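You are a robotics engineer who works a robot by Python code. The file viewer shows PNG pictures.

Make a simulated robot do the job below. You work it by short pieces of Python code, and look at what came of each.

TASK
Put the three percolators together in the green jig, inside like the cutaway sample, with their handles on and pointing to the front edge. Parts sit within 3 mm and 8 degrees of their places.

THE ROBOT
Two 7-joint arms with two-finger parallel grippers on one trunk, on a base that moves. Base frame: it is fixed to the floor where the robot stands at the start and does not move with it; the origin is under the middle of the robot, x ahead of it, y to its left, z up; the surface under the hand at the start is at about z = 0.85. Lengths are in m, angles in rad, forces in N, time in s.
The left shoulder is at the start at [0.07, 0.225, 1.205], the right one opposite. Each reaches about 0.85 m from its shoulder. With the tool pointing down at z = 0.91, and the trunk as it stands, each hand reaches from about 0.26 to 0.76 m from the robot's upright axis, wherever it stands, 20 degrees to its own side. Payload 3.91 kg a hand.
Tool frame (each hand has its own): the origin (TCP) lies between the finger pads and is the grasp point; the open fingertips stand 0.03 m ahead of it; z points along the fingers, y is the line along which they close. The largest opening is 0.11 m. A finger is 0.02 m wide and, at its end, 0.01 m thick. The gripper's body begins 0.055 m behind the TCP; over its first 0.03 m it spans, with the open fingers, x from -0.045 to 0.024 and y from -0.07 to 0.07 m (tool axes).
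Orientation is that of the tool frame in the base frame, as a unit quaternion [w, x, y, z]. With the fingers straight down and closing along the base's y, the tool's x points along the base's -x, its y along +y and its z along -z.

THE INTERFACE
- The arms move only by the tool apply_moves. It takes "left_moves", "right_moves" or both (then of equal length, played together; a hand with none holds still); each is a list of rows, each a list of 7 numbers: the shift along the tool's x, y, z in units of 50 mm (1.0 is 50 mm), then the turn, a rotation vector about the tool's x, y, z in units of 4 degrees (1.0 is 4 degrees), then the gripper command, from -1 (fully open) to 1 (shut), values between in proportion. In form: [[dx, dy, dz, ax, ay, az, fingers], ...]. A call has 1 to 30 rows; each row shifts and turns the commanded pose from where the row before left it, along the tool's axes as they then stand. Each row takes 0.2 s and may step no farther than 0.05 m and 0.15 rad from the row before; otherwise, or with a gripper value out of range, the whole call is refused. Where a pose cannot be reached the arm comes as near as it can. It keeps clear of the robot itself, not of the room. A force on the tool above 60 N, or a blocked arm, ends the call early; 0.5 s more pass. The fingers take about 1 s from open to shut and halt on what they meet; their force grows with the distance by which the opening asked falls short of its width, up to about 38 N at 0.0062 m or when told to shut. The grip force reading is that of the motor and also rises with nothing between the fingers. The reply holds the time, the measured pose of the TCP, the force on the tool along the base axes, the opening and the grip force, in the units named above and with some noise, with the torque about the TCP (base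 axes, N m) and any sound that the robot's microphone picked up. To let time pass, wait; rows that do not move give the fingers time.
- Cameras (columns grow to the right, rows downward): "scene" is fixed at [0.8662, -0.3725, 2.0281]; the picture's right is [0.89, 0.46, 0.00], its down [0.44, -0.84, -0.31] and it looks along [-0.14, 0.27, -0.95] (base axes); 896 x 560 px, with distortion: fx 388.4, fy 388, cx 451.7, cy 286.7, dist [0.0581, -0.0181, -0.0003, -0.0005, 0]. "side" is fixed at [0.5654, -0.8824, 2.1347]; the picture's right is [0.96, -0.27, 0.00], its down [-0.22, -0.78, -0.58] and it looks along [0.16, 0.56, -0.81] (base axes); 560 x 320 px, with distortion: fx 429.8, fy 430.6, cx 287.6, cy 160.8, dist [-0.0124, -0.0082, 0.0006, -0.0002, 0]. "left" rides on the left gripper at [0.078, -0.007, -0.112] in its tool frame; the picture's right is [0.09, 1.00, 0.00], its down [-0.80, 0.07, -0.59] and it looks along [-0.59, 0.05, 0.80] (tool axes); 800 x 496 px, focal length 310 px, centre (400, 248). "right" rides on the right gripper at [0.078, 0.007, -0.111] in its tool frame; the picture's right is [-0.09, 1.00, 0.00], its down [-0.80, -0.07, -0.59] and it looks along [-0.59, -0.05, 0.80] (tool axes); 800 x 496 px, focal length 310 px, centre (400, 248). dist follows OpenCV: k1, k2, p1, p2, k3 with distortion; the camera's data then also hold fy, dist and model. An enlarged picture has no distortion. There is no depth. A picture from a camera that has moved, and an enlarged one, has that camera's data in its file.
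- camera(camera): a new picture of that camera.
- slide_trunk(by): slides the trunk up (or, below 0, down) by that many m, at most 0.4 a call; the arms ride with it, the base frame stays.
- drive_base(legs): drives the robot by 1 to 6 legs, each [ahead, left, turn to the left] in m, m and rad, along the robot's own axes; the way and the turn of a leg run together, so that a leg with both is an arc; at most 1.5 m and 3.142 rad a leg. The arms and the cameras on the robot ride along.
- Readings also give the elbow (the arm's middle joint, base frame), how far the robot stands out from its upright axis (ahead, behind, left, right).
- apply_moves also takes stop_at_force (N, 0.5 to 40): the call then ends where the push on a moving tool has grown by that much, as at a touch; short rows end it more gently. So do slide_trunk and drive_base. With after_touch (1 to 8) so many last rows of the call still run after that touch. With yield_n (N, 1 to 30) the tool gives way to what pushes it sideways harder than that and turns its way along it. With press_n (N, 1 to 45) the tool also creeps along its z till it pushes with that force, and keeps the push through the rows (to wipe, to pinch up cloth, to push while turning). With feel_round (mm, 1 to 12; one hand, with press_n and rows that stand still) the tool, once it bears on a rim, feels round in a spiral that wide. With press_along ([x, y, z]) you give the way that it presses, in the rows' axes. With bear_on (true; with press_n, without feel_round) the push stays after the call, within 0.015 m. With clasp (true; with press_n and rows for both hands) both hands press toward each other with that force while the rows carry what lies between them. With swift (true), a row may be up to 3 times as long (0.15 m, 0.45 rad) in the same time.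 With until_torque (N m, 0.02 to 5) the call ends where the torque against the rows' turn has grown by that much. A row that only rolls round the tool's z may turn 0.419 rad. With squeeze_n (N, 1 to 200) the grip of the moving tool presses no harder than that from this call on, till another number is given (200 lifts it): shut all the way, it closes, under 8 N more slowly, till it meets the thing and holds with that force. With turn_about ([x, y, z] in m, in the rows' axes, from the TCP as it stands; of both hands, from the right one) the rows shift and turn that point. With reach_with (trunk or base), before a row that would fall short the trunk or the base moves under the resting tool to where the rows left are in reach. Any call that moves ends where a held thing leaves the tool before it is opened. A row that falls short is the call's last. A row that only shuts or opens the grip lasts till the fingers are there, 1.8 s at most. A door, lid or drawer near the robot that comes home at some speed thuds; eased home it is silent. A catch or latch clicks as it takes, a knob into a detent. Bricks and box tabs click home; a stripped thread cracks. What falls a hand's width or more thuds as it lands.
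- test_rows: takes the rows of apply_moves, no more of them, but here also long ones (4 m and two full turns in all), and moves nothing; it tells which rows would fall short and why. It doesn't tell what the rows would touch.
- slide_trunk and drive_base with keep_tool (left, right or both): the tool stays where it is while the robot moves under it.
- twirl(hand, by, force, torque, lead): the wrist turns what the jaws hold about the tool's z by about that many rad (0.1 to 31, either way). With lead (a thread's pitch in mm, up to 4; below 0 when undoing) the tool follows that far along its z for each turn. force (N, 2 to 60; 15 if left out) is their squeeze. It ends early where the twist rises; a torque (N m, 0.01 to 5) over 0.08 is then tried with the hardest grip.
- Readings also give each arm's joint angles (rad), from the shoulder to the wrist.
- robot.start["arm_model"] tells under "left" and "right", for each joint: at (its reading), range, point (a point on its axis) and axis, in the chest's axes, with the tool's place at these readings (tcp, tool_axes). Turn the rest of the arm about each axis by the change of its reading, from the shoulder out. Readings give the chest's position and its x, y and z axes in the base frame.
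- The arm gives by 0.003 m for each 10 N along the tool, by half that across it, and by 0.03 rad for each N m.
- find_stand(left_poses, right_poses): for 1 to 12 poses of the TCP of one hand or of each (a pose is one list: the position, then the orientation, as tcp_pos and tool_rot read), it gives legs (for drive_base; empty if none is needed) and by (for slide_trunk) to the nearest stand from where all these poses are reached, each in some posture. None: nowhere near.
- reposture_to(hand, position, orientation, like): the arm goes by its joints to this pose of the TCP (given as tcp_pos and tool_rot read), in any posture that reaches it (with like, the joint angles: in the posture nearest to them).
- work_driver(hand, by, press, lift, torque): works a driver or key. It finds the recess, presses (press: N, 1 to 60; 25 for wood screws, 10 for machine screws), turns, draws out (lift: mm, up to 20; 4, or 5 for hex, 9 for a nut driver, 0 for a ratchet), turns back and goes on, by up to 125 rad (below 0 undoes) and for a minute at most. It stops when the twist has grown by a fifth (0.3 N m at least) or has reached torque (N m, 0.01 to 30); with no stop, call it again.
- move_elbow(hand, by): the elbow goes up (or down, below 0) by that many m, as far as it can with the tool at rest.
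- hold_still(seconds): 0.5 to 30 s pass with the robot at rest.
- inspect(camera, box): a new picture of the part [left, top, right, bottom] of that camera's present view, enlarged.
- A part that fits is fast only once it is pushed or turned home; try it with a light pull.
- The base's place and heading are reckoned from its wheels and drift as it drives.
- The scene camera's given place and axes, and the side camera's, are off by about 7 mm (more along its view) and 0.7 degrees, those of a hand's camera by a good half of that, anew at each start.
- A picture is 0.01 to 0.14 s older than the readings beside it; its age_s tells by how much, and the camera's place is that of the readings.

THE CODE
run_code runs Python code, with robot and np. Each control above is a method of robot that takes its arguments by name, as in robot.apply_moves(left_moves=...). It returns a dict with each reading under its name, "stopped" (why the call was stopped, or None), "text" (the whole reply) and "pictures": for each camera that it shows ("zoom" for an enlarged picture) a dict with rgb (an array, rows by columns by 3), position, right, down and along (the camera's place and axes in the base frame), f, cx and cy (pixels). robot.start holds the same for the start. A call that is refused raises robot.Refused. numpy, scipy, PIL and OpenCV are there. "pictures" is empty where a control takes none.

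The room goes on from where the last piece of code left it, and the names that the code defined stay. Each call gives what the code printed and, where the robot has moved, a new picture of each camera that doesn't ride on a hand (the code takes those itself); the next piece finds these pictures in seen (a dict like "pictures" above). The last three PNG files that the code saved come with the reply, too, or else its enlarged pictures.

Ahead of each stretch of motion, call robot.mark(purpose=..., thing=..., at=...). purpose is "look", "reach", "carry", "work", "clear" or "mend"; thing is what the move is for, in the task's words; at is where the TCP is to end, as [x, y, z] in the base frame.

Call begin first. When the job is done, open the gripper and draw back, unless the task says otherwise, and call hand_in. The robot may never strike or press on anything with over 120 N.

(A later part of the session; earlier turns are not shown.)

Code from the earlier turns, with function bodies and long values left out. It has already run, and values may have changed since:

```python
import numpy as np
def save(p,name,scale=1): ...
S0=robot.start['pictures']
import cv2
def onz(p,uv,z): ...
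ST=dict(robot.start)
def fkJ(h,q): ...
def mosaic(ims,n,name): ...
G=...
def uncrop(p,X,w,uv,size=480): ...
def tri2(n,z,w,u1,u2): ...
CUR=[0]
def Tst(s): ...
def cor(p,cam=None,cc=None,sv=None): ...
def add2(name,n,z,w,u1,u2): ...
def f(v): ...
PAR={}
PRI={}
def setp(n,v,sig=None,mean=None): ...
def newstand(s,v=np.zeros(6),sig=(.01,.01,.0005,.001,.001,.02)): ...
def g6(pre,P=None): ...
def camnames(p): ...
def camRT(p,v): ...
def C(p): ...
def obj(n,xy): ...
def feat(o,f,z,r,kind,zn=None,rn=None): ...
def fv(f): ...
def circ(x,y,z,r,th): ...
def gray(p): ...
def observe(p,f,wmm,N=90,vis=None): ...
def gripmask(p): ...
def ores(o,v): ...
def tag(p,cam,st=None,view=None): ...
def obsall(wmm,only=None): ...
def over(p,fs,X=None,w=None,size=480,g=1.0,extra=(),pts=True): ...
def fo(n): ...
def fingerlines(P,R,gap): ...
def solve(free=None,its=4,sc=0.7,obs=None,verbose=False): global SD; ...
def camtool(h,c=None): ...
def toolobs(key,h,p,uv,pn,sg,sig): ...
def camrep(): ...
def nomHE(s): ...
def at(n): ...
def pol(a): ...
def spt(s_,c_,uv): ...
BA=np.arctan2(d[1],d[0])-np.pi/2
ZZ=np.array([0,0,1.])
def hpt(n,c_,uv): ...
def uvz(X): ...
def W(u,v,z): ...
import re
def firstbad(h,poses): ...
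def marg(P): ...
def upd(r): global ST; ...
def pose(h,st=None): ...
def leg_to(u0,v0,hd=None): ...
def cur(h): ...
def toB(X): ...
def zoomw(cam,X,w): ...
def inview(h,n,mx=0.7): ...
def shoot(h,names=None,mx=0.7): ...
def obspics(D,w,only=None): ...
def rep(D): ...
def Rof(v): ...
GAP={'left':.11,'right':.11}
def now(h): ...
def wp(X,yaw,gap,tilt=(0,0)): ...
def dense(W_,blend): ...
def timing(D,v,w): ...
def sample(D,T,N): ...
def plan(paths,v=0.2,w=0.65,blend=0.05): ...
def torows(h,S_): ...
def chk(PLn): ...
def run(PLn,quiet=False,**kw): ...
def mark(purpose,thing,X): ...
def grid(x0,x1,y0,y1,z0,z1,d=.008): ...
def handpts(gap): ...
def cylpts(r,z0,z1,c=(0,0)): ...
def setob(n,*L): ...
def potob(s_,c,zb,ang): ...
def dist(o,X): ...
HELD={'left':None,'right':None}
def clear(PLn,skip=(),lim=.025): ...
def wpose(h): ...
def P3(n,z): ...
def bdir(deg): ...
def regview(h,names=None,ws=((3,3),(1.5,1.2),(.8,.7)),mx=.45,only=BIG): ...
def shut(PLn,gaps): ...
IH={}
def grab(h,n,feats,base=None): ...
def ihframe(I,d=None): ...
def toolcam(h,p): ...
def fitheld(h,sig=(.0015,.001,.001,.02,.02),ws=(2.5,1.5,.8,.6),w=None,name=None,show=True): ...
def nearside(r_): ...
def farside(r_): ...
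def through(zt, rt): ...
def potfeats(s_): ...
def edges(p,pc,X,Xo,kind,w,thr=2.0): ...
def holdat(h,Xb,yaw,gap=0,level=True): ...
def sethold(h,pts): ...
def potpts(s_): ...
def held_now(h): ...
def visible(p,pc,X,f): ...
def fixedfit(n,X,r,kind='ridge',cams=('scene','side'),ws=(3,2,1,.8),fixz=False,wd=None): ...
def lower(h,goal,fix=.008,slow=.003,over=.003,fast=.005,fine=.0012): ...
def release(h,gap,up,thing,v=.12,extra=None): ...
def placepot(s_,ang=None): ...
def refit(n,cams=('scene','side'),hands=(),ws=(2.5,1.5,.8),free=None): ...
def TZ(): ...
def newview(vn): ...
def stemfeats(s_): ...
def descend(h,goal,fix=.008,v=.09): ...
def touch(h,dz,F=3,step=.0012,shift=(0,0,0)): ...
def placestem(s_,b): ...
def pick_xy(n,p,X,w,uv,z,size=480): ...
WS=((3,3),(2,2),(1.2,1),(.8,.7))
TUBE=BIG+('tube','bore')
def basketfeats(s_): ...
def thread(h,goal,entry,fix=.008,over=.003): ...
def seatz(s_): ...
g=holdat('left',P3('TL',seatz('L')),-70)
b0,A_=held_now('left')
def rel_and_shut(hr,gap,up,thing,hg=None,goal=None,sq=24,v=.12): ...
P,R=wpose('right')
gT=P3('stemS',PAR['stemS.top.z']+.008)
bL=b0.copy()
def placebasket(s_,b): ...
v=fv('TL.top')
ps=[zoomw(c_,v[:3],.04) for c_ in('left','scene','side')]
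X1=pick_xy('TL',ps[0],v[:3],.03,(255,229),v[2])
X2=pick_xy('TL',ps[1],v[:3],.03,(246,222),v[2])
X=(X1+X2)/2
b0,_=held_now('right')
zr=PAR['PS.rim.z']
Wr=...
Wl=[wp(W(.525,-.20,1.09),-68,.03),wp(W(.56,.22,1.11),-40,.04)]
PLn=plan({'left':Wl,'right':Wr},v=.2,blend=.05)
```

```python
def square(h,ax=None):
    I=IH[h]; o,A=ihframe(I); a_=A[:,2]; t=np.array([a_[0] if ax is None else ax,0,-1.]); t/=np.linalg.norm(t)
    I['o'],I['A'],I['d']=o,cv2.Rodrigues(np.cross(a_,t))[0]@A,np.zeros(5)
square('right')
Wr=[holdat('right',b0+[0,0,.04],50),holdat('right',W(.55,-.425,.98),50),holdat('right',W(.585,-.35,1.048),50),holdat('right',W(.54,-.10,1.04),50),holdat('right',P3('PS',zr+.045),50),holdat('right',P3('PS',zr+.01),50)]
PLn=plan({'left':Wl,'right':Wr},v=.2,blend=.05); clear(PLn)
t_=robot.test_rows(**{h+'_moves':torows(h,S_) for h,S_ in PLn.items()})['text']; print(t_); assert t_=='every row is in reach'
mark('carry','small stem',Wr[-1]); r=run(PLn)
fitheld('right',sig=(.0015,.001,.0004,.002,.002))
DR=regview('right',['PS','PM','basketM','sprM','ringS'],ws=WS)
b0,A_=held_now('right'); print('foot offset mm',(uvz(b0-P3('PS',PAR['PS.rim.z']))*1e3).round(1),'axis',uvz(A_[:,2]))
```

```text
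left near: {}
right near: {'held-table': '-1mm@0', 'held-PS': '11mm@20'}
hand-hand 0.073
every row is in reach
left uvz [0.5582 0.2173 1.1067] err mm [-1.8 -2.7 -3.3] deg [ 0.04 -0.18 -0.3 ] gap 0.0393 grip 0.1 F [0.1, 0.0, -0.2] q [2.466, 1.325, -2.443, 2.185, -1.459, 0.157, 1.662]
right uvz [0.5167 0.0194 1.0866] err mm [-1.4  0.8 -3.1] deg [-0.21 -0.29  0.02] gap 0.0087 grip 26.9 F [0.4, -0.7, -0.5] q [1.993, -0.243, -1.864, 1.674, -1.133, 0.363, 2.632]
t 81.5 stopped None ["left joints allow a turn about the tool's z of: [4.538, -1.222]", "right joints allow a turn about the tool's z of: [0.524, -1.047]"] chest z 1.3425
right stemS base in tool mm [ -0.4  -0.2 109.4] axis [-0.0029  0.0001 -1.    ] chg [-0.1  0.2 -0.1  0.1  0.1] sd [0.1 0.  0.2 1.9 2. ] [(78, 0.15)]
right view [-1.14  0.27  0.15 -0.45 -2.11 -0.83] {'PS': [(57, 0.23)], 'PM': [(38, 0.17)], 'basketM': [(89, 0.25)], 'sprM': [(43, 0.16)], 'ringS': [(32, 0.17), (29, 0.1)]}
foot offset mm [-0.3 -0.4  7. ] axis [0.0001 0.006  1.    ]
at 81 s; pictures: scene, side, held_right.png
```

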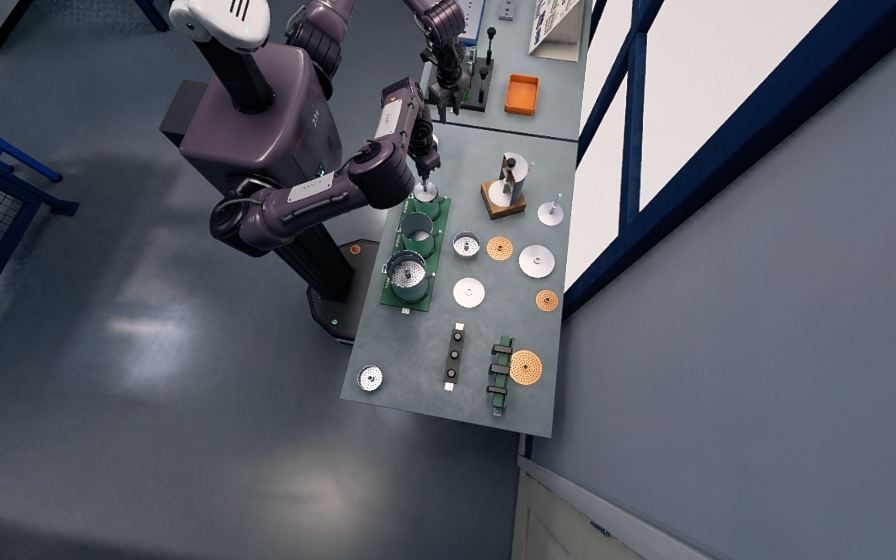

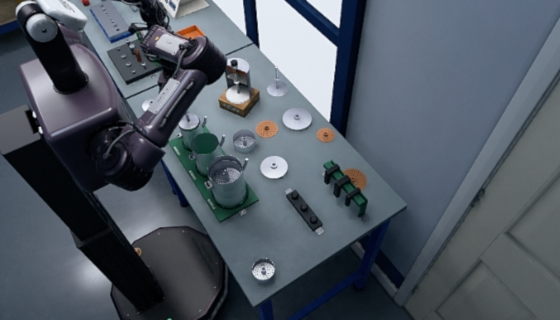

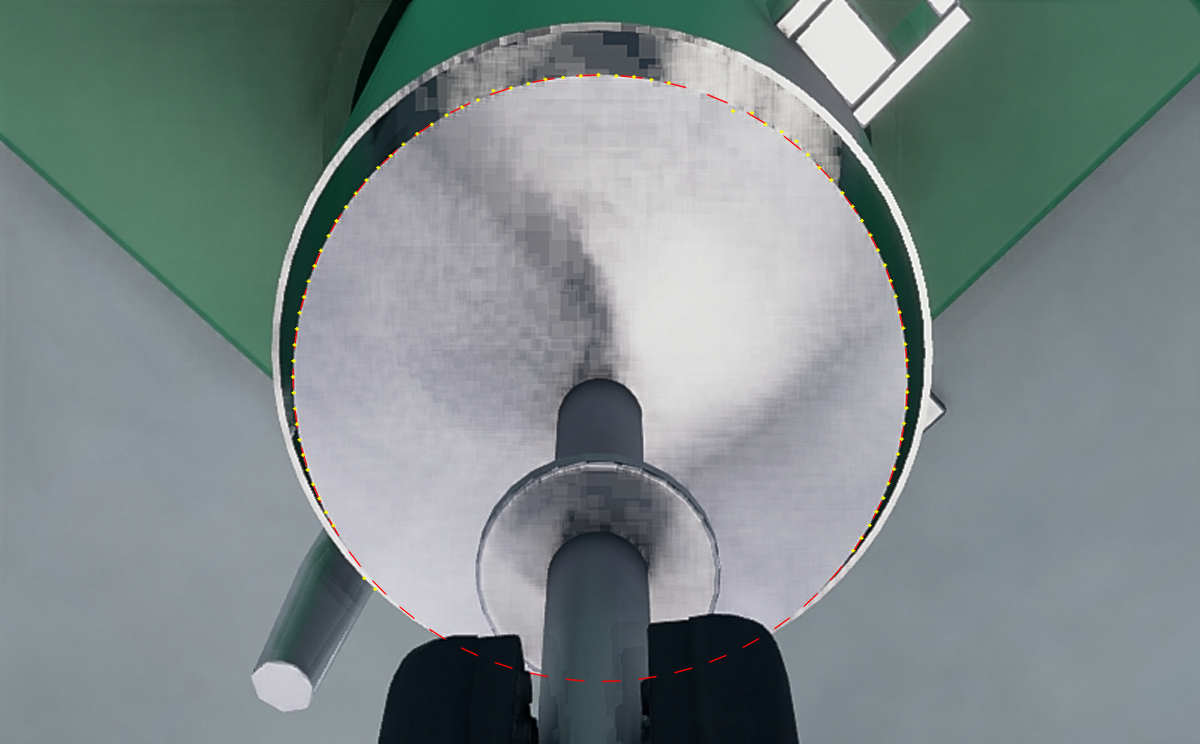

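```python
zf=PAR['floor.z']+.003
g=holdat('right',P3('PS',zf+.003),50); mark('carry','small stem',g-[0,0,.003,0,0,0,0])
r=run(descend('right',g,fix=.005))
r=touch('right',.0072,F=3)
DR=regview('right',['PS','PM','basketM','sprM','ringS'],ws=WS)
b0,A_=held_now('right'); print('foot offset mm',(uvz(b0-P3('PS',zf))*1e3).round(1),'axis',uvz(A_[:,2]))
assert abs(b0[2]-zf)<.0025 and r['stopped']
r=release('right',.026,.052,'small stem')
DR=regview('right',['PS','PM','basketM','sprM','ringS'],ws=WS)
placestem('S',b0)
v=fv('TS.top'); ps=[zoomw(c_,v[:3],.04) for c_ in('right','scene','side')]
mosaic([over(p,['TS.top'],w=.03,extra=[circ(*v[:2],v[2]-.002,.005,np.linspace(0,6.28,40))]) for p in ps],3,'a1.png')
```

```text
right uvz [0.5184 0.0197 0.977 ] err mm [0.2 1.4 0.8] deg [ 0.11  0.09 -0.04] gap 0.0087 grip 27.1 F [-0.3, -0.4, -0.3] q [1.653, -0.281, -1.969, 1.536, -1.15, 0.086, 2.508]
t 84.0 stopped None ["right joints allow a turn about the tool's z of: [0.524, -1.047]"] chest z 1.3407
right uvz [0.5183 0.0194 0.9731] err mm [-0.1 -0.4  3.3] deg [-0.   -0.03 -0.07] gap 0.0087 grip 26.6 F [0.1, 0.2, -0.8] q [1.646, -0.281, -1.976, 1.534, -1.145, 0.08, 2.508]
t 85.4 stopped stopped in row 5 (right hand): the force on the tool changed by as much as was asked; the commanded pose now lies on the row's line, as far along as the tool got ["right joints allow a turn about the tool's z of: [0.524, -1.047]", "stopped in row 5 (right hand): the force on the tool changed by as much as was asked; the commanded pose now lies on the row's line, as far along as the tool got"] chest z 1.3407
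right view [-1.04 -0.87 -0.44 -0.58 -0.82 -0.32] {'PS': [(37, 0.76)], 'PM': [(25, 0.35)], 'basketM': [(73, 0.26)], 'sprM': [(14, 0.07)], 'ringS': [(30, 0.11), (33, 0.11)]}
foot offset mm [ 0.6 -0.4 -0.2] axis [-0.003  -0.0002  1.    ]
right uvz [0.5192 0.0203 1.0279] err mm [0.7 2.4 2.9] deg [ 0.07 -0.06  0.18] gap 0.0257 grip 0.0 F [-0.8, -0.8, -0.8] q [1.731, -0.244, -1.861, 1.593, -1.236, 0.141, 2.527]
t 87.4 stopped None ["right joints allow a turn about the tool's z of: [0.524, -1.571]"] chest z 1.3407
right view [-0.44 -2.02  0.94 -0.91 -2.36 -0.53] {'PS': [(50, 0.26)], 'PM': [(37, 0.19)], 'basketM': [(90, 0.28)], 'sprM': [(30, 0.2)], 'ringS': [(29, 0.13), (30, 0.08)]}
at 87 s; pictures: scene, side, a1.png
```

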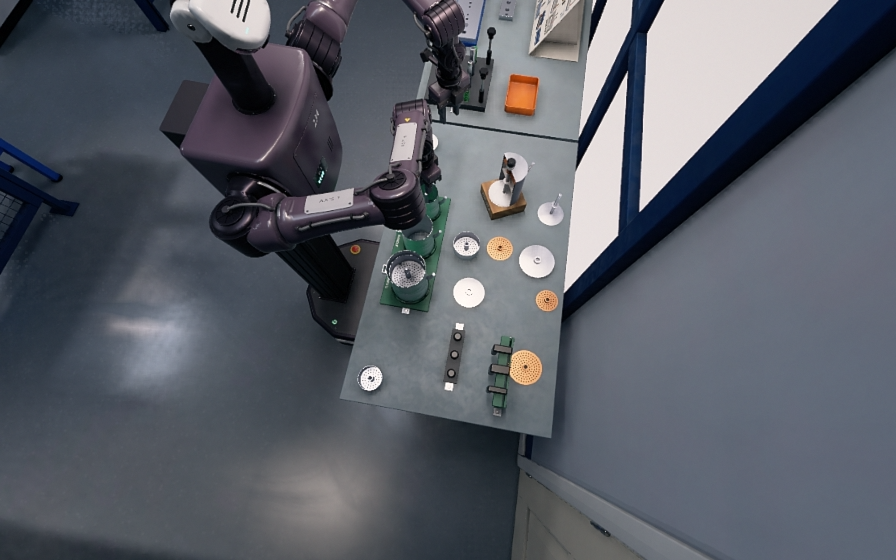

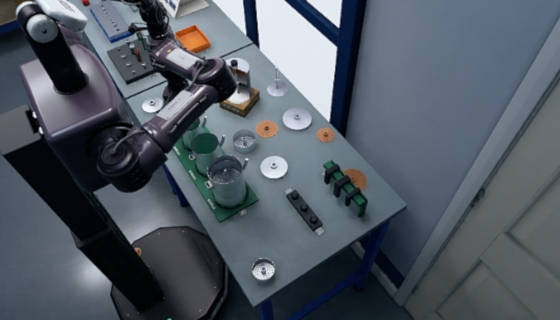

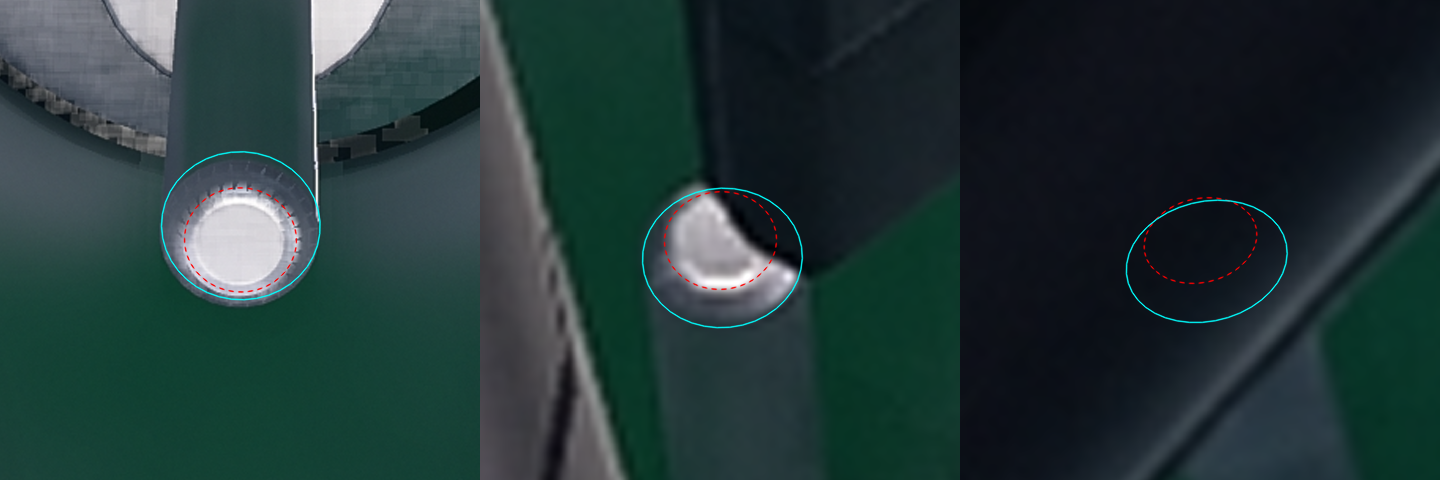

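```python
X=pick_xy('TS',ps[0],v[:3],.03,(239,243),v[2]); setp('TS.x',X[0],.002);setp('TS.y',X[1],.002); print(uvz(X))
def go(PLn,purpose,thing,h,X=None,**kw):
    t_=robot.test_rows(**{h_+'_moves':torows(h_,S_) for h_,S_ in PLn.items()})['text']; assert t_=='every row is in reach',t_
    mark(purpose,thing,PLn[h][-1] if X is None else X); return run(PLn,**kw)
gB=P3('basketS',PAR['basketS.tube.z']+.016)
Wr=[wp(W(.525,-.03,1.075),50,.028),wp(W(.53,-.33,1.075),45,.029),wp(gB+.085*ZZ,35,.029),wp(gB,35,.029)]
PLn=plan({'right':Wr},v=.22,blend=.05); clear(PLn); chk(PLn)
```

```text
[0.5196 0.0185 0.9649]
right near: {'hand-basketS': '-16mm@19', 'hand-table': '21mm@19'}
hand-hand 0.08
{'right': 19} every row is in reach
at 87 s; pictures: scene, side
```

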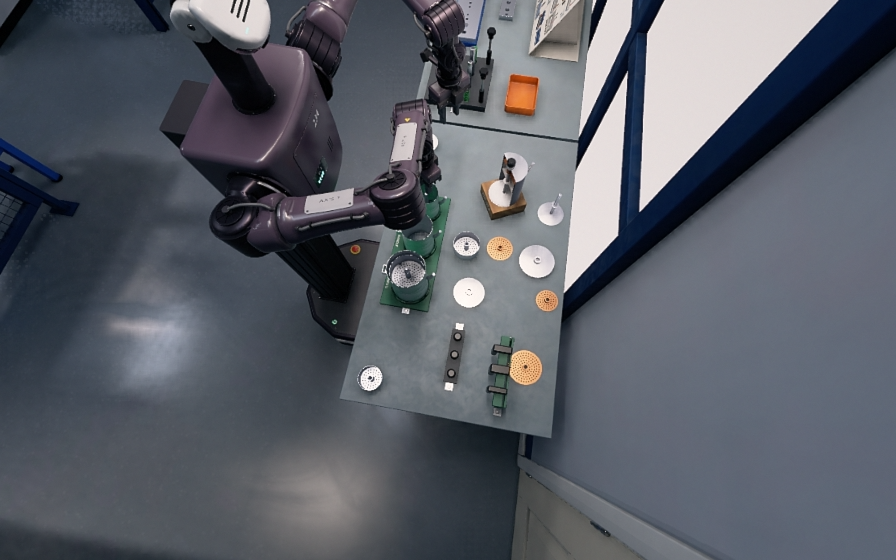

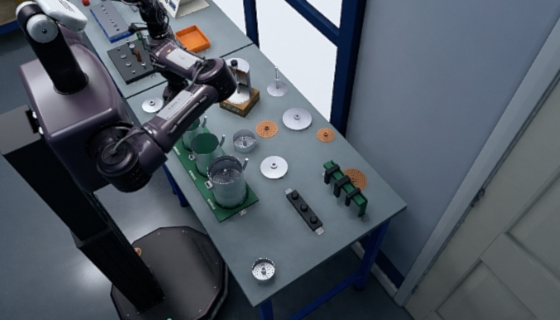

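```python
Wr[-1]=wp(gB+.024*ZZ,35,.029)
r=go(plan({'right':Wr},v=.22,blend=.05),'reach','small basket','right')
DR=regview('right',['basketS'],ws=((6,5),)+WS,only=TUBE)
P,R=wpose('right'); tt=R.T@(P3('basketS',PAR['basketS.tube.z'])-P); print('tube top in tool',(tt*1e3).round(1))
mosaic([over(DR['basketS'],fo('basketS'),size=700)],1,'a1.png')
```

```text
right uvz [ 0.4642 -0.5585  0.9234] err mm [-1.6 -0.4 -0.6] deg [ 0.08  0.18 -0.03] gap 0.029 grip 0.0 F [0.1, 0.2, -0.5] q [1.593, 1.71, -2.164, 2.005, -1.04, -0.232, 1.183]
t 91.4 stopped None ["right joints allow a turn about the tool's z of: [1.745, -4.189]"] chest z 1.3395
right view [-1.11  0.22  2.02 -0.48 -0.28 -0.03] {'basketS': [(41, 1.5), (55, 0.8), (40, 1.58)]}
tube top in tool [-0.1  0.6 37.9]
at 91 s; pictures: scene, side, a1.png
```

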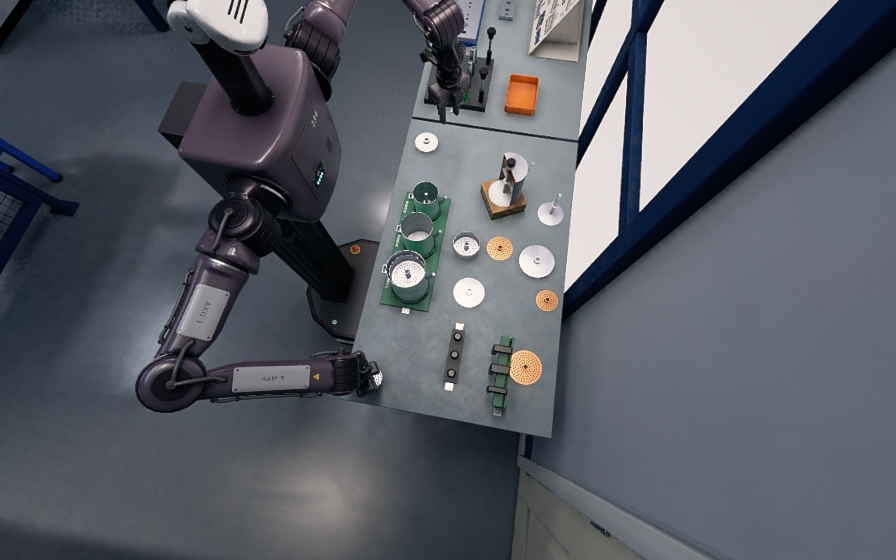

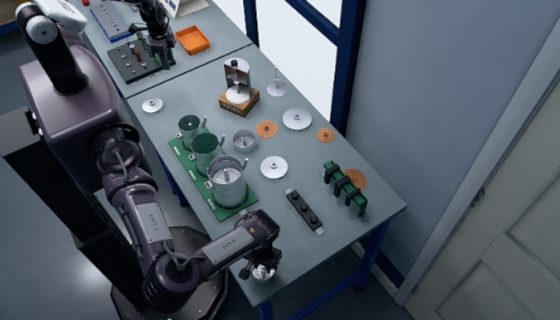

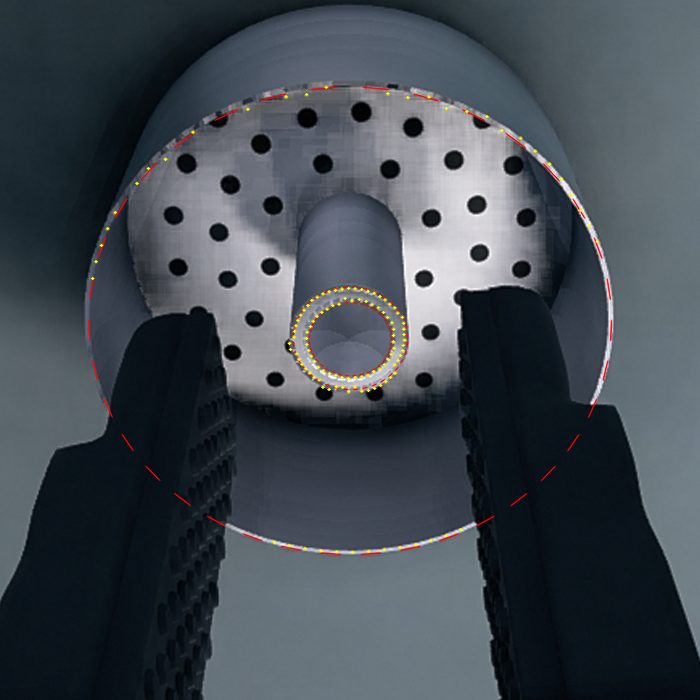

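```python
gB=P3('basketS',PAR['basketS.tube.z']+.0155)
r=go(shut(plan({'right':[wp(gB,35,.029)]},v=.08),{'right':0}),'reach','small basket','right',squeeze_n=26)
DR=regview('right',['basketS'],ws=WS,only=TUBE)
grab('right','basketS',basketfeats('S')+[(PAR['basketS.tube.z']-TZ(),PAR['bore.r'],'bout',None)]); square('right'); fitheld('right',sig=(.001,.001,.0006,.0005,.0005))
sethold('right',cylpts(.0346,0,.037))
b0,_=held_now('right'); zr=PAR['PS.rim.z']
Wr=[holdat('right',b0+[0,0,.05],35),holdat('right',W(.55,-.45,.98),40),holdat('right',W(.57,-.35,1.045),45),holdat('right',W(.535,-.10,1.04),50),holdat('right',P3('TS',zr+.045),50),holdat('right',P3('TS',zr+.008),50)]
PLn=plan({'right':Wr},v=.21,blend=.05); clear(PLn); chk(PLn)
```

```text
right uvz [ 0.4672 -0.5567  0.9007] err mm [1.3 1.4 1.2] deg [ 0.03 -0.11  0.17] gap 0.0148 grip 21.8 F [1.0, 0.2, -0.3] q [1.548, 1.649, -2.204, 1.963, -0.955, -0.236, 1.19]
t 94.5 stopped None ["right joints allow a turn about the tool's z of: [1.745, -4.189]"] chest z 1.3395
right view [-0.72 -2.18  0.45  0.76 -0.15  0.01] {'basketS': [(46, 0.83), (23, 0.33), (25, 0.84)]}
right basketS base in tool mm [-0.8 -0.2 49.5] axis [ 0.0043  0.0002 -1.    ] chg [-0.9 -0.3  1.1  0.2 -0.2] sd [0.1 0.  0.1 0.5 0.5] [(50, 2.01), (42, 0.29), (21, 1.81)]
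right near: {'hand-table': '18mm@0', 'held-table': '-2mm@0', 'held-PS': '10mm@20'}
hand-hand 0.077
{'right': 20} every row is in reach
at 95 s; pictures: scene, side, held_right.png
```

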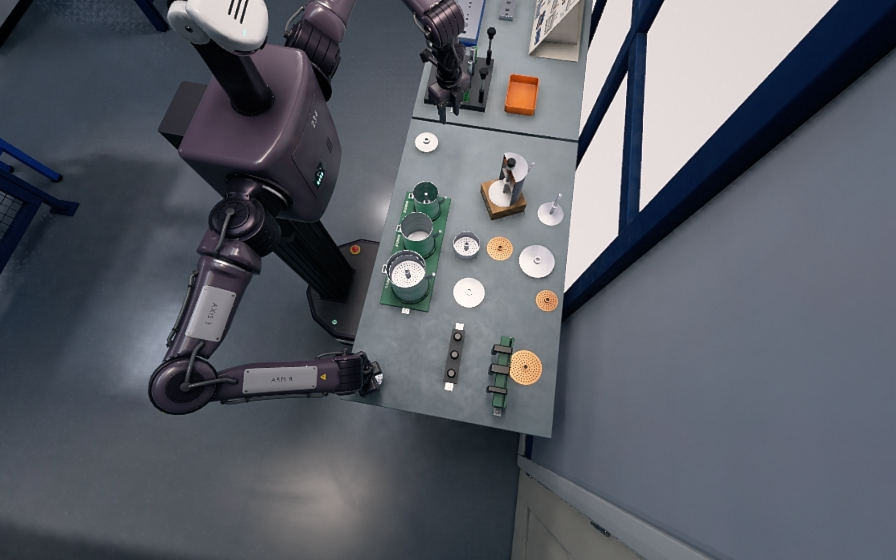

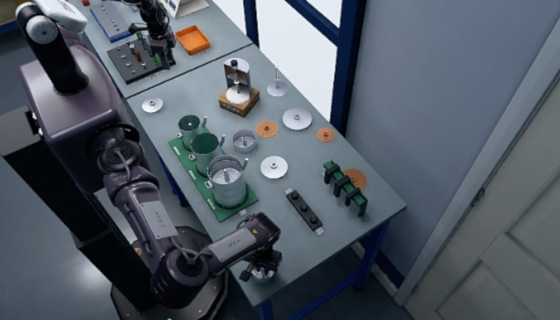

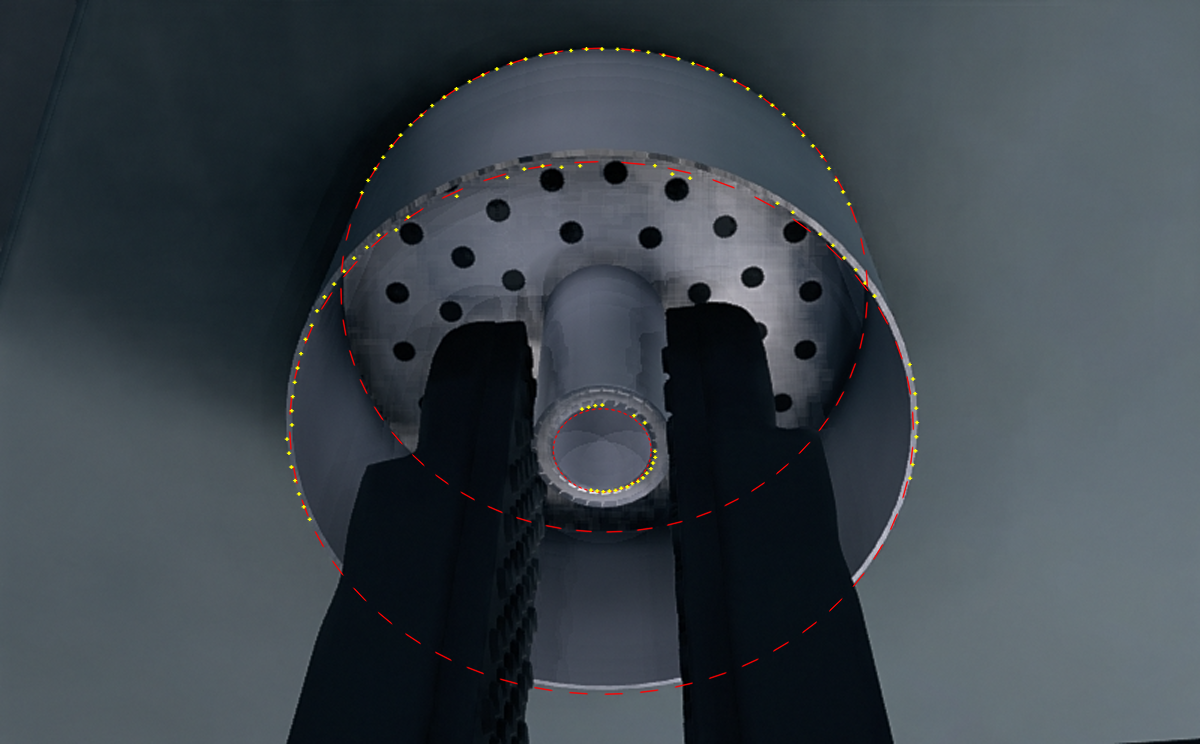

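```python
IH['right']['feats']=IH['right']['feats'][1:]
r=go(PLn,'carry','small basket','right')
fitheld('right',sig=(.001,.001,.0003,.001,.001))
DR=regview('right',['PS','PM','basketM','sprM','ringS'],ws=WS)
b0,A_=held_now('right'); print('offset from stem mm',(uvz(b0-P3('TS',PAR['TS.top.z']))*1e3).round(1),'axis',uvz(A_[:,2]))
```

```text
right uvz [0.5191 0.0181 1.0307] err mm [-0.  -0.1  2.9] deg [-0.07 -0.03 -0.32] gap 0.0148 grip 22.2 F [-0.6, 0.4, -0.5] q [1.815, -0.265, -1.918, 1.614, -1.154, 0.213, 2.578]
t 99.7 stopped None ["right joints allow a turn about the tool's z of: [0.524, -1.222]"] chest z 1.3404
right basketS base in tool mm [-1.  -0.2 50.2] axis [ 0.005   0.0003 -1.    ] chg [-0.3  0.   0.7  0.1 -0.7] sd [0.1 0.  0.1 0.9 1. ] [(42, 0.77), (30, 0.24)]
right view [-0.19 -1.58  0.83  0.3  -2.03 -0.3 ] {'PS': [(41, 0.49)], 'PM': [(38, 0.2)], 'basketM': [(90, 0.27)], 'sprM': [(30, 0.22)], 'ringS': [(28, 0.14), (30, 0.09)]}
offset from stem mm [ 0.2 -1.  14. ] axis [-0.0067  0.0031  1.    ]
at 100 s; pictures: scene, side, held_right.png
```

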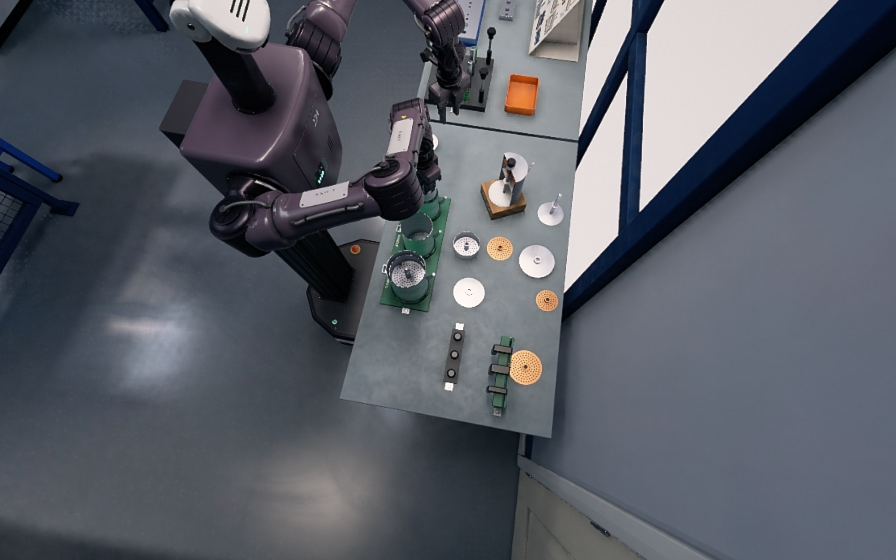

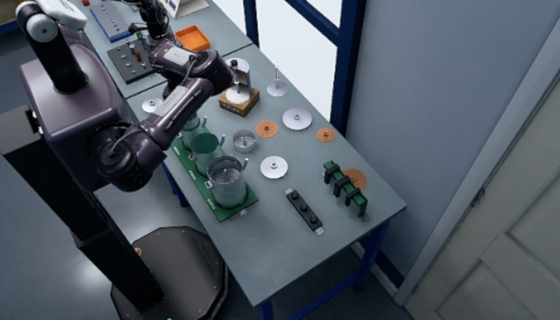

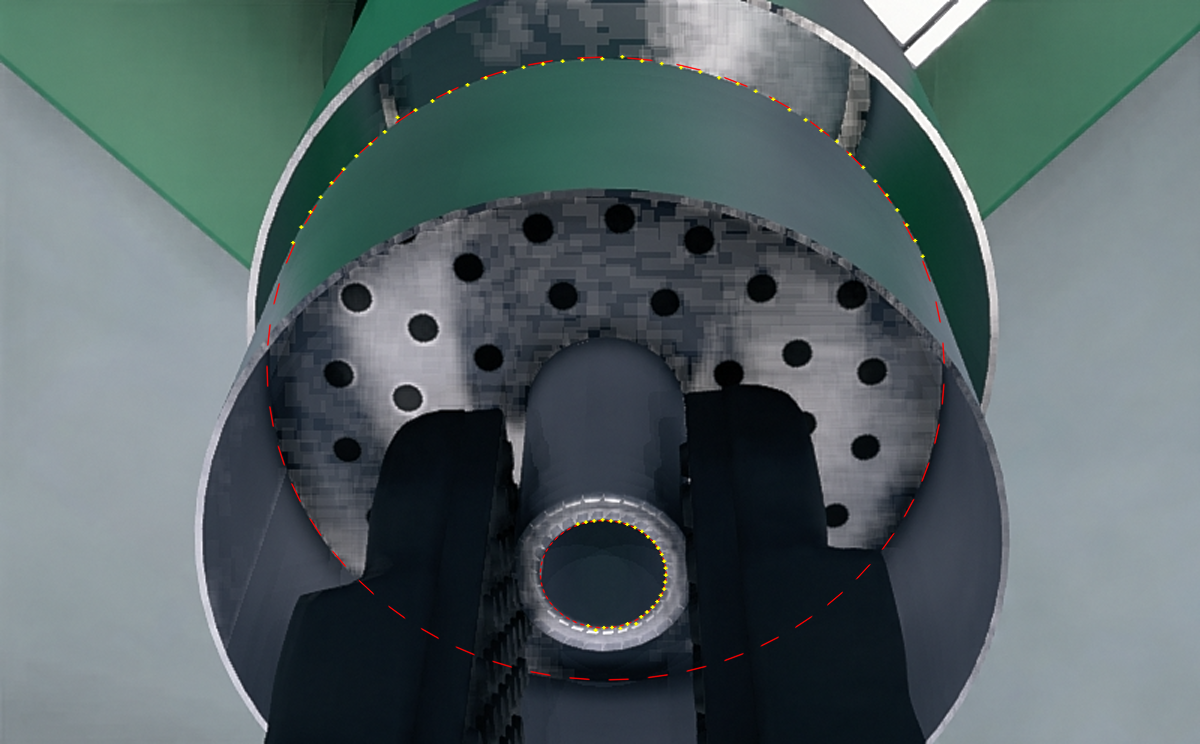

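```python
square('right',ax=.002)
b0,A_=held_now('right')
g=holdat('right',P3('TS',seatz('S')),50); PLn=thread('right',g,b0[2]-PAR['TS.top.z'],over=.004)
r=go(PLn,'carry','small basket','right',X=g,stop_at_force=4)
DR=regview('right',['PS','PM','basketM','sprM','ringS'],ws=WS)
b0,A_=held_now('right'); print('offset from seat mm',(uvz(b0-P3('TS',seatz('S')))*1e3).round(1),'axis',uvz(A_[:,2]))
save(ST['right_pic'],'r.png',1.3)
```

```text
right uvz [0.5196 0.0187 0.963 ] err mm [0.7 0.8 4.6] deg [-0.12  0.16 -0.12] gap 0.0148 grip 22.1 F [-0.1, 0.7, 0.0] q [1.635, -0.293, -2.005, 1.515, -1.119, 0.082, 2.506]
t 104.8 stopped stopped in row 23 (right hand): the force on the tool changed by as much as was asked; the commanded pose now lies on the row's line, as far along as the tool got ["right joints allow a turn about the tool's z of: [0.698, -0.873]", "stopped in row 23 (right hand): the force on the tool changed by as much as was asked; the commanded pose now lies on the row's line, as far along as the tool got"] chest z 1.3415
right view [-0.1  -1.17  0.07 -0.92  1.02  0.51] {'PS': [(32, 1.06)], 'PM': [(22, 0.24)], 'basketM': [(70, 0.25)], 'sprM': [(9, 0.12)], 'ringS': [(32, 0.15), (33, 0.15)]}
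offset from seat mm [ 0.3  0.4 -0. ] axis [-0.0028 -0.0034  1.    ]
at 105 s; pictures: scene, side, r.png
```

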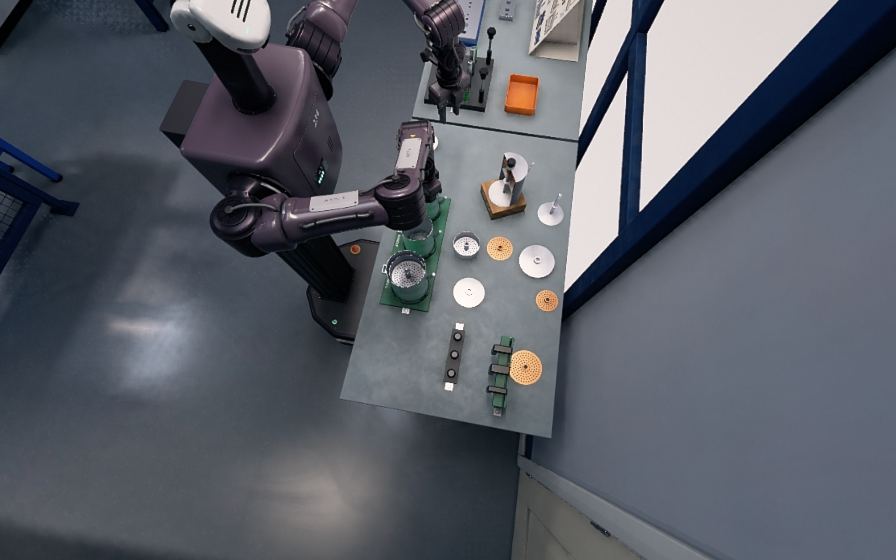

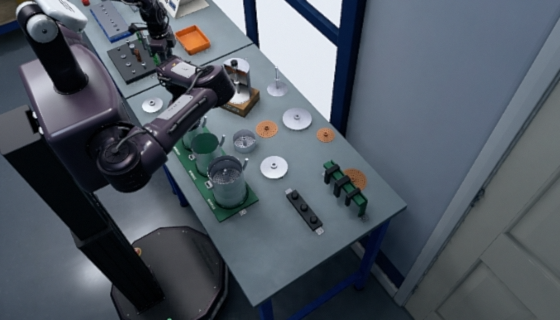

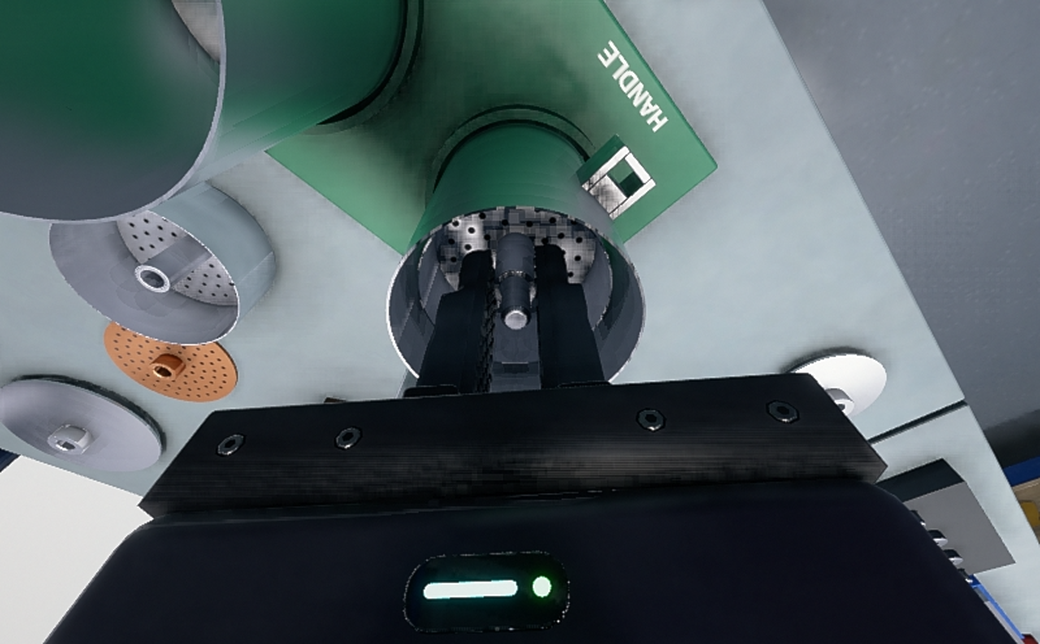

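```python
bS=b0.copy()
r=release('right',.024,.115,'small basket',v=.15); placebasket('S',bS)
DR=regview('right',['PS','PM','basketM','sprM','ringS'],ws=WS)
v=fv('TS.top'); ps=[zoomw(c_,v[:3],.04) for c_ in('right','scene')]
mosaic([over(p,['TS.top'],w=.03,extra=[circ(*v[:2],v[2]-.002,.005,np.linspace(0,6.28,40))]) for p in ps]+[over(zoomw('right',v[:3],.2),['PS.rim','BS.rim'],w=.12)],3,'a1.png')
def tw(h,W_):
    S_=[np.array(w) for w in W_]; t_=robot.test_rows(**{h+'_moves':torows(h,S_)})['text']; return t_
for nm,u_,v_,z_ in(('hS',.458,.018,.965),('hM',.45,-.111,.985),('hL',.442,-.255,1.005)):
    print(nm,tw('right',[wp(W(.6,-.2,1.09),110,.04),wp(W(.6,-.2,1.09),180,.04),wp(W(u_,v_,z_+.06),180,.04),wp(W(u_,v_,z_),180,.04)]))
print(tw('right',[wp(W(.6,-.2,1.09),110,.04),wp(W(.7,-.4,1.07),180,.04),wp(W(.832,-.425,1.02),180,.04),wp(W(.832,-.425,.985),180,.04),wp(W(.832,-.534,1.02),180,.04),wp(W(.832,-.534,.985),180,.04)]))
```

```text
right uvz [0.5171 0.0201 1.078 ] err mm [-1.9  2.   0.7] deg [-0.01 -0.38  0.63] gap 0.0238 grip 0.0 F [0.5, 0.4, -0.2] q [1.857, -0.22, -1.785, 1.634, -1.272, 0.267, 2.555]
t 107.8 stopped None ["right joints allow a turn about the tool's z of: [0.524, -1.92]"] chest z 1.3388
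right view [-1.58 -0.59  1.15 -0.78 -1.75 -1.5 ] {'PS': [(68, 0.25)], 'PM': [(40, 0.19)], 'basketM': [(90, 0.27)], 'sprM': [(41, 0.17)], 'ringS': [(30, 0.19), (30, 0.13)]}
hS every row is in reach
hM every row is in reach
hL right hand would fall short: row 3 (row 3: joint 4 at its end (1 is at the shoulder); short by 0.017 m and 0.0 rad; another posture of the arm reaches the last pose; with reach_with the robot looks for a place from which the rows are in reach)
every row is in reach
at 108 s; pictures: scene, side, a1.png
```

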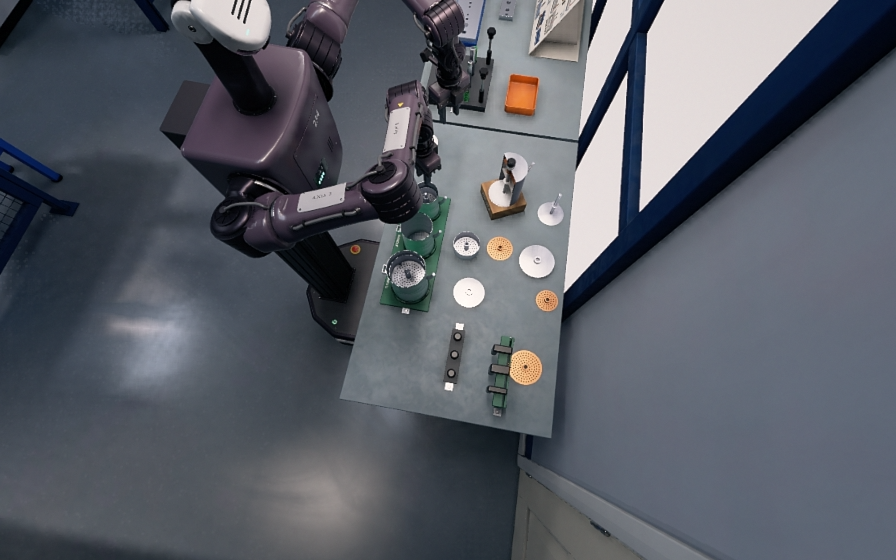

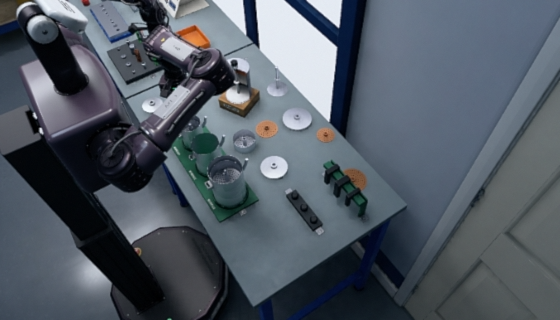

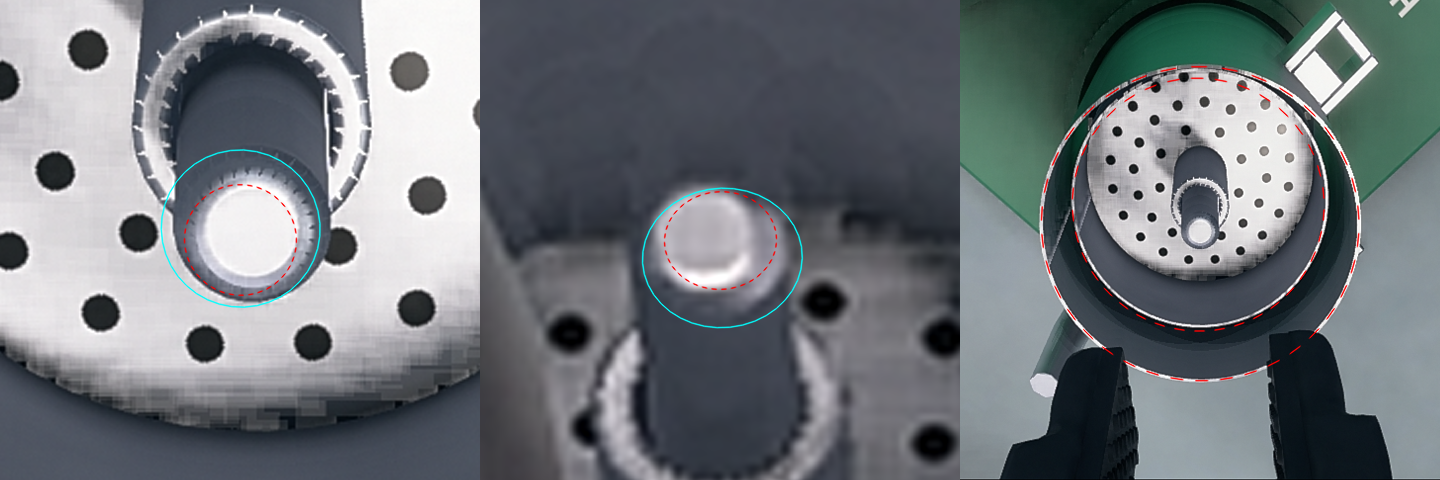

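```python
X1=pick_xy('TS',ps[0],v[:3],.03,(251,232),v[2]); X2=pick_xy('TS',ps[1],v[:3],.03,(228,238),v[2]); print(uvz(X1),uvz(X2)); X=(X1+X2)/2; setp('TS.x',X[0],.002);setp('TS.y',X[1],.002)
def base_uv():
    x,y,th=ST['robot x, y, heading']; Rs,ts=Tst(g6(f'st.{CUR[0]}')); return uvz(Rs@[x,y,0]+ts)[:2],np.degrees(th+PAR[f'st.{CUR[0]}.5']-BA)
print(base_uv())
def emu(u0,v0,dz,paths):
    (uc,vc),_=base_uv(); sh=W(uc-u0,vc-v0,-dz); kw={}
    for h,L in paths.items():
        kw[h+'_moves']=torows(h,[wp(W(*p[:3])+sh,p[3],.03) for p in L])
    t_=robot.test_rows(**kw)['text']; return re.sub(r'; (the last pose|no clear|another|with reach).*?(\)|$)',')',t_)
sp=(.905,-.445);ld=(.903,-.101);PLu=(.519,-.255)
for u0,v0,dz in[(.255,-.265,-.1),(.265,-.265,-.1),(.265,-.265,-.05),(.275,-.265,-.05),(.275,-.265,0),(.285,-.27,0)]:
    R_=[(.7,-.42,1.1,20),(*sp,1.02,0),(*sp,.884,0),(sp[0]+.01,sp[1],1.03,0),(.6,-.3,1.09,60),(*PLu,1.07,70),(*PLu,1.02,70),(*PLu,1.09,70),(.68,-.45,1.1,30),(.68,-.45,1.1,30),(.68,-.45,1.1,30)]
    L_=[(.68,-.05,1.12,-20),(*ld,1.0,-10),(*ld,.892,-10),(*ld,1.0,-10),(.75,-.08,1.07,-10),(.75,-.08,1.07,-10),(.75,-.08,1.07,-10),(.75,-.08,1.07,-10),(.7,-.1,1.08,-40),(*PLu,1.09,-70),(*PLu,1.045,-70)]
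    print(u0,v0,dz,emu(u0,v0,dz,{'right':R_,'left':L_}))
```

```text
[0.5188 0.0186 0.9649] [0.5188 0.0185 0.9649]
(array([ 0.1899, -0.118 ]), np.float64(-0.29757742284586447))
0.255 -0.265 -0.1 every row is in reach
0.265 -0.265 -0.1 every row is in reach
0.265 -0.265 -0.05 every row is in reach
0.275 -0.265 -0.05 every row is in reach
0.275 -0.265 0 every row is in reach
0.285 -0.27 0 every row is in reach
at 108 s; pictures: scene, side
```

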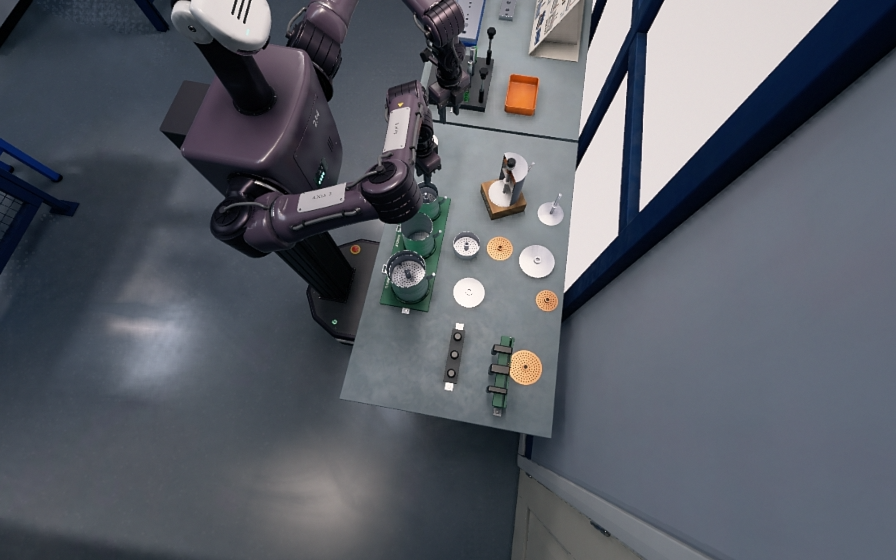

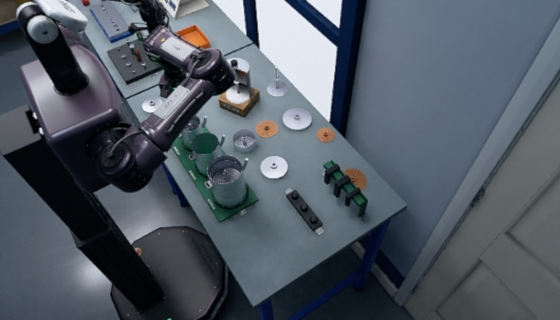

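```python
for u0,v0,dz in[(.255,-.27,0),(.265,-.27,0),(.295,-.27,0),(.305,-.27,0)]:
    print(u0,v0,dz,emu(u0,v0,dz,{'right':R_,'left':L_}))
for u0,v0,dz in[(.29,-.03,0),(.30,-.03,0),(.31,-.03,0),(.32,-.03,0),(.32,-.08,0),(.31,-.08,0)]:
    R2=[(.75,-.2,1.1,20),(.949,-.227,1.0,0),(.949,-.227,.884,0),(.949,-.227,.95,0),(.8,-.2,1.08,20)]
    L2=[(.75,.2,1.15,-20),(.931,.082,1.05,-10),(.931,.082,.98,-10),(.931,.082,1.03,-10),(.9,-.0,1.13,-10)]
    print(u0,v0,dz,emu(u0,v0,dz,{'right':R2,'left':L2}))
```

```text
0.255 -0.27 0 right hand would fall short: row 3 (row 3: joint 3 at its end (1 is at the shoulder); short by 0.016 m and 0.0 rad)
0.265 -0.27 0 every row is in reach
0.295 -0.27 0 every row is in reach
0.305 -0.27 0 every row is in reach
0.29 -0.03 0 right hand would fall short: row 3, 4 (row 3: joint 3 at its end (1 is at the shoulder); short by 0.048 m and 0.0 rad)
0.3 -0.03 0 right hand would fall short: row 3 (row 3: joint 3 at its end (1 is at the shoulder); short by 0.01 m and 0.0 rad)
0.31 -0.03 0 every row is in reach
0.32 -0.03 0 every row is in reach
0.32 -0.08 0 every row is in reach
0.31 -0.08 0 every row is in reach
at 108 s; pictures: scene, side
```

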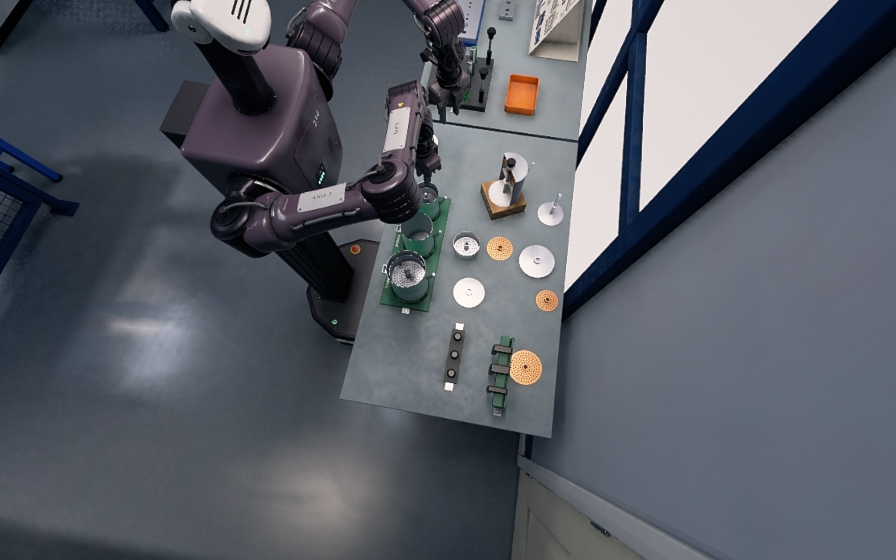

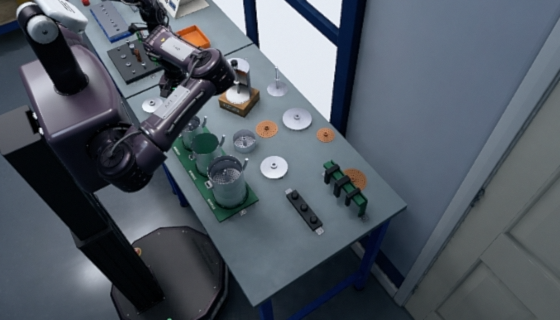

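```python
pr=C(S0['right']); 
print('leg foot',[uvz(onz(pr,np.array(u)/1.5,0.0)) for u in[(487,150),(503,153),(505,165)]])
p=zoomw('side',W(.42,-.5,.5),.9); ext=[]
(uc,vc),_=base_uv(); th=np.linspace(0,6.2832,50)
ext.append(circ(*W(uc,vc,0)[:2],.3,.265,th)); ext.append(circ(*W(uc,vc,0)[:2],.1,.275,th))
leg=lambda u0,u1,v0,v1:[[W(u,v,0),W(u,v,.82)] for u in(u0,u1) for v in(v0,v1)]
mosaic([over(p,[],W(.36,-.4,.45),1.0,800,.55,extra=ext+leg(.42,.46,-.6,-.56)),over(S0['right'],[],W(.44,-.55,.4),1.0,800,.55,extra=leg(.42,.46,-.6,-.56))],2,'a1.png')
```

```text
leg foot [array([ 0.4149, -0.5949,  0.    ]), array([ 0.4374, -0.5603,  0.    ]), array([ 0.465 , -0.5703,  0.    ])]
at 108 s; pictures: a1.png
```

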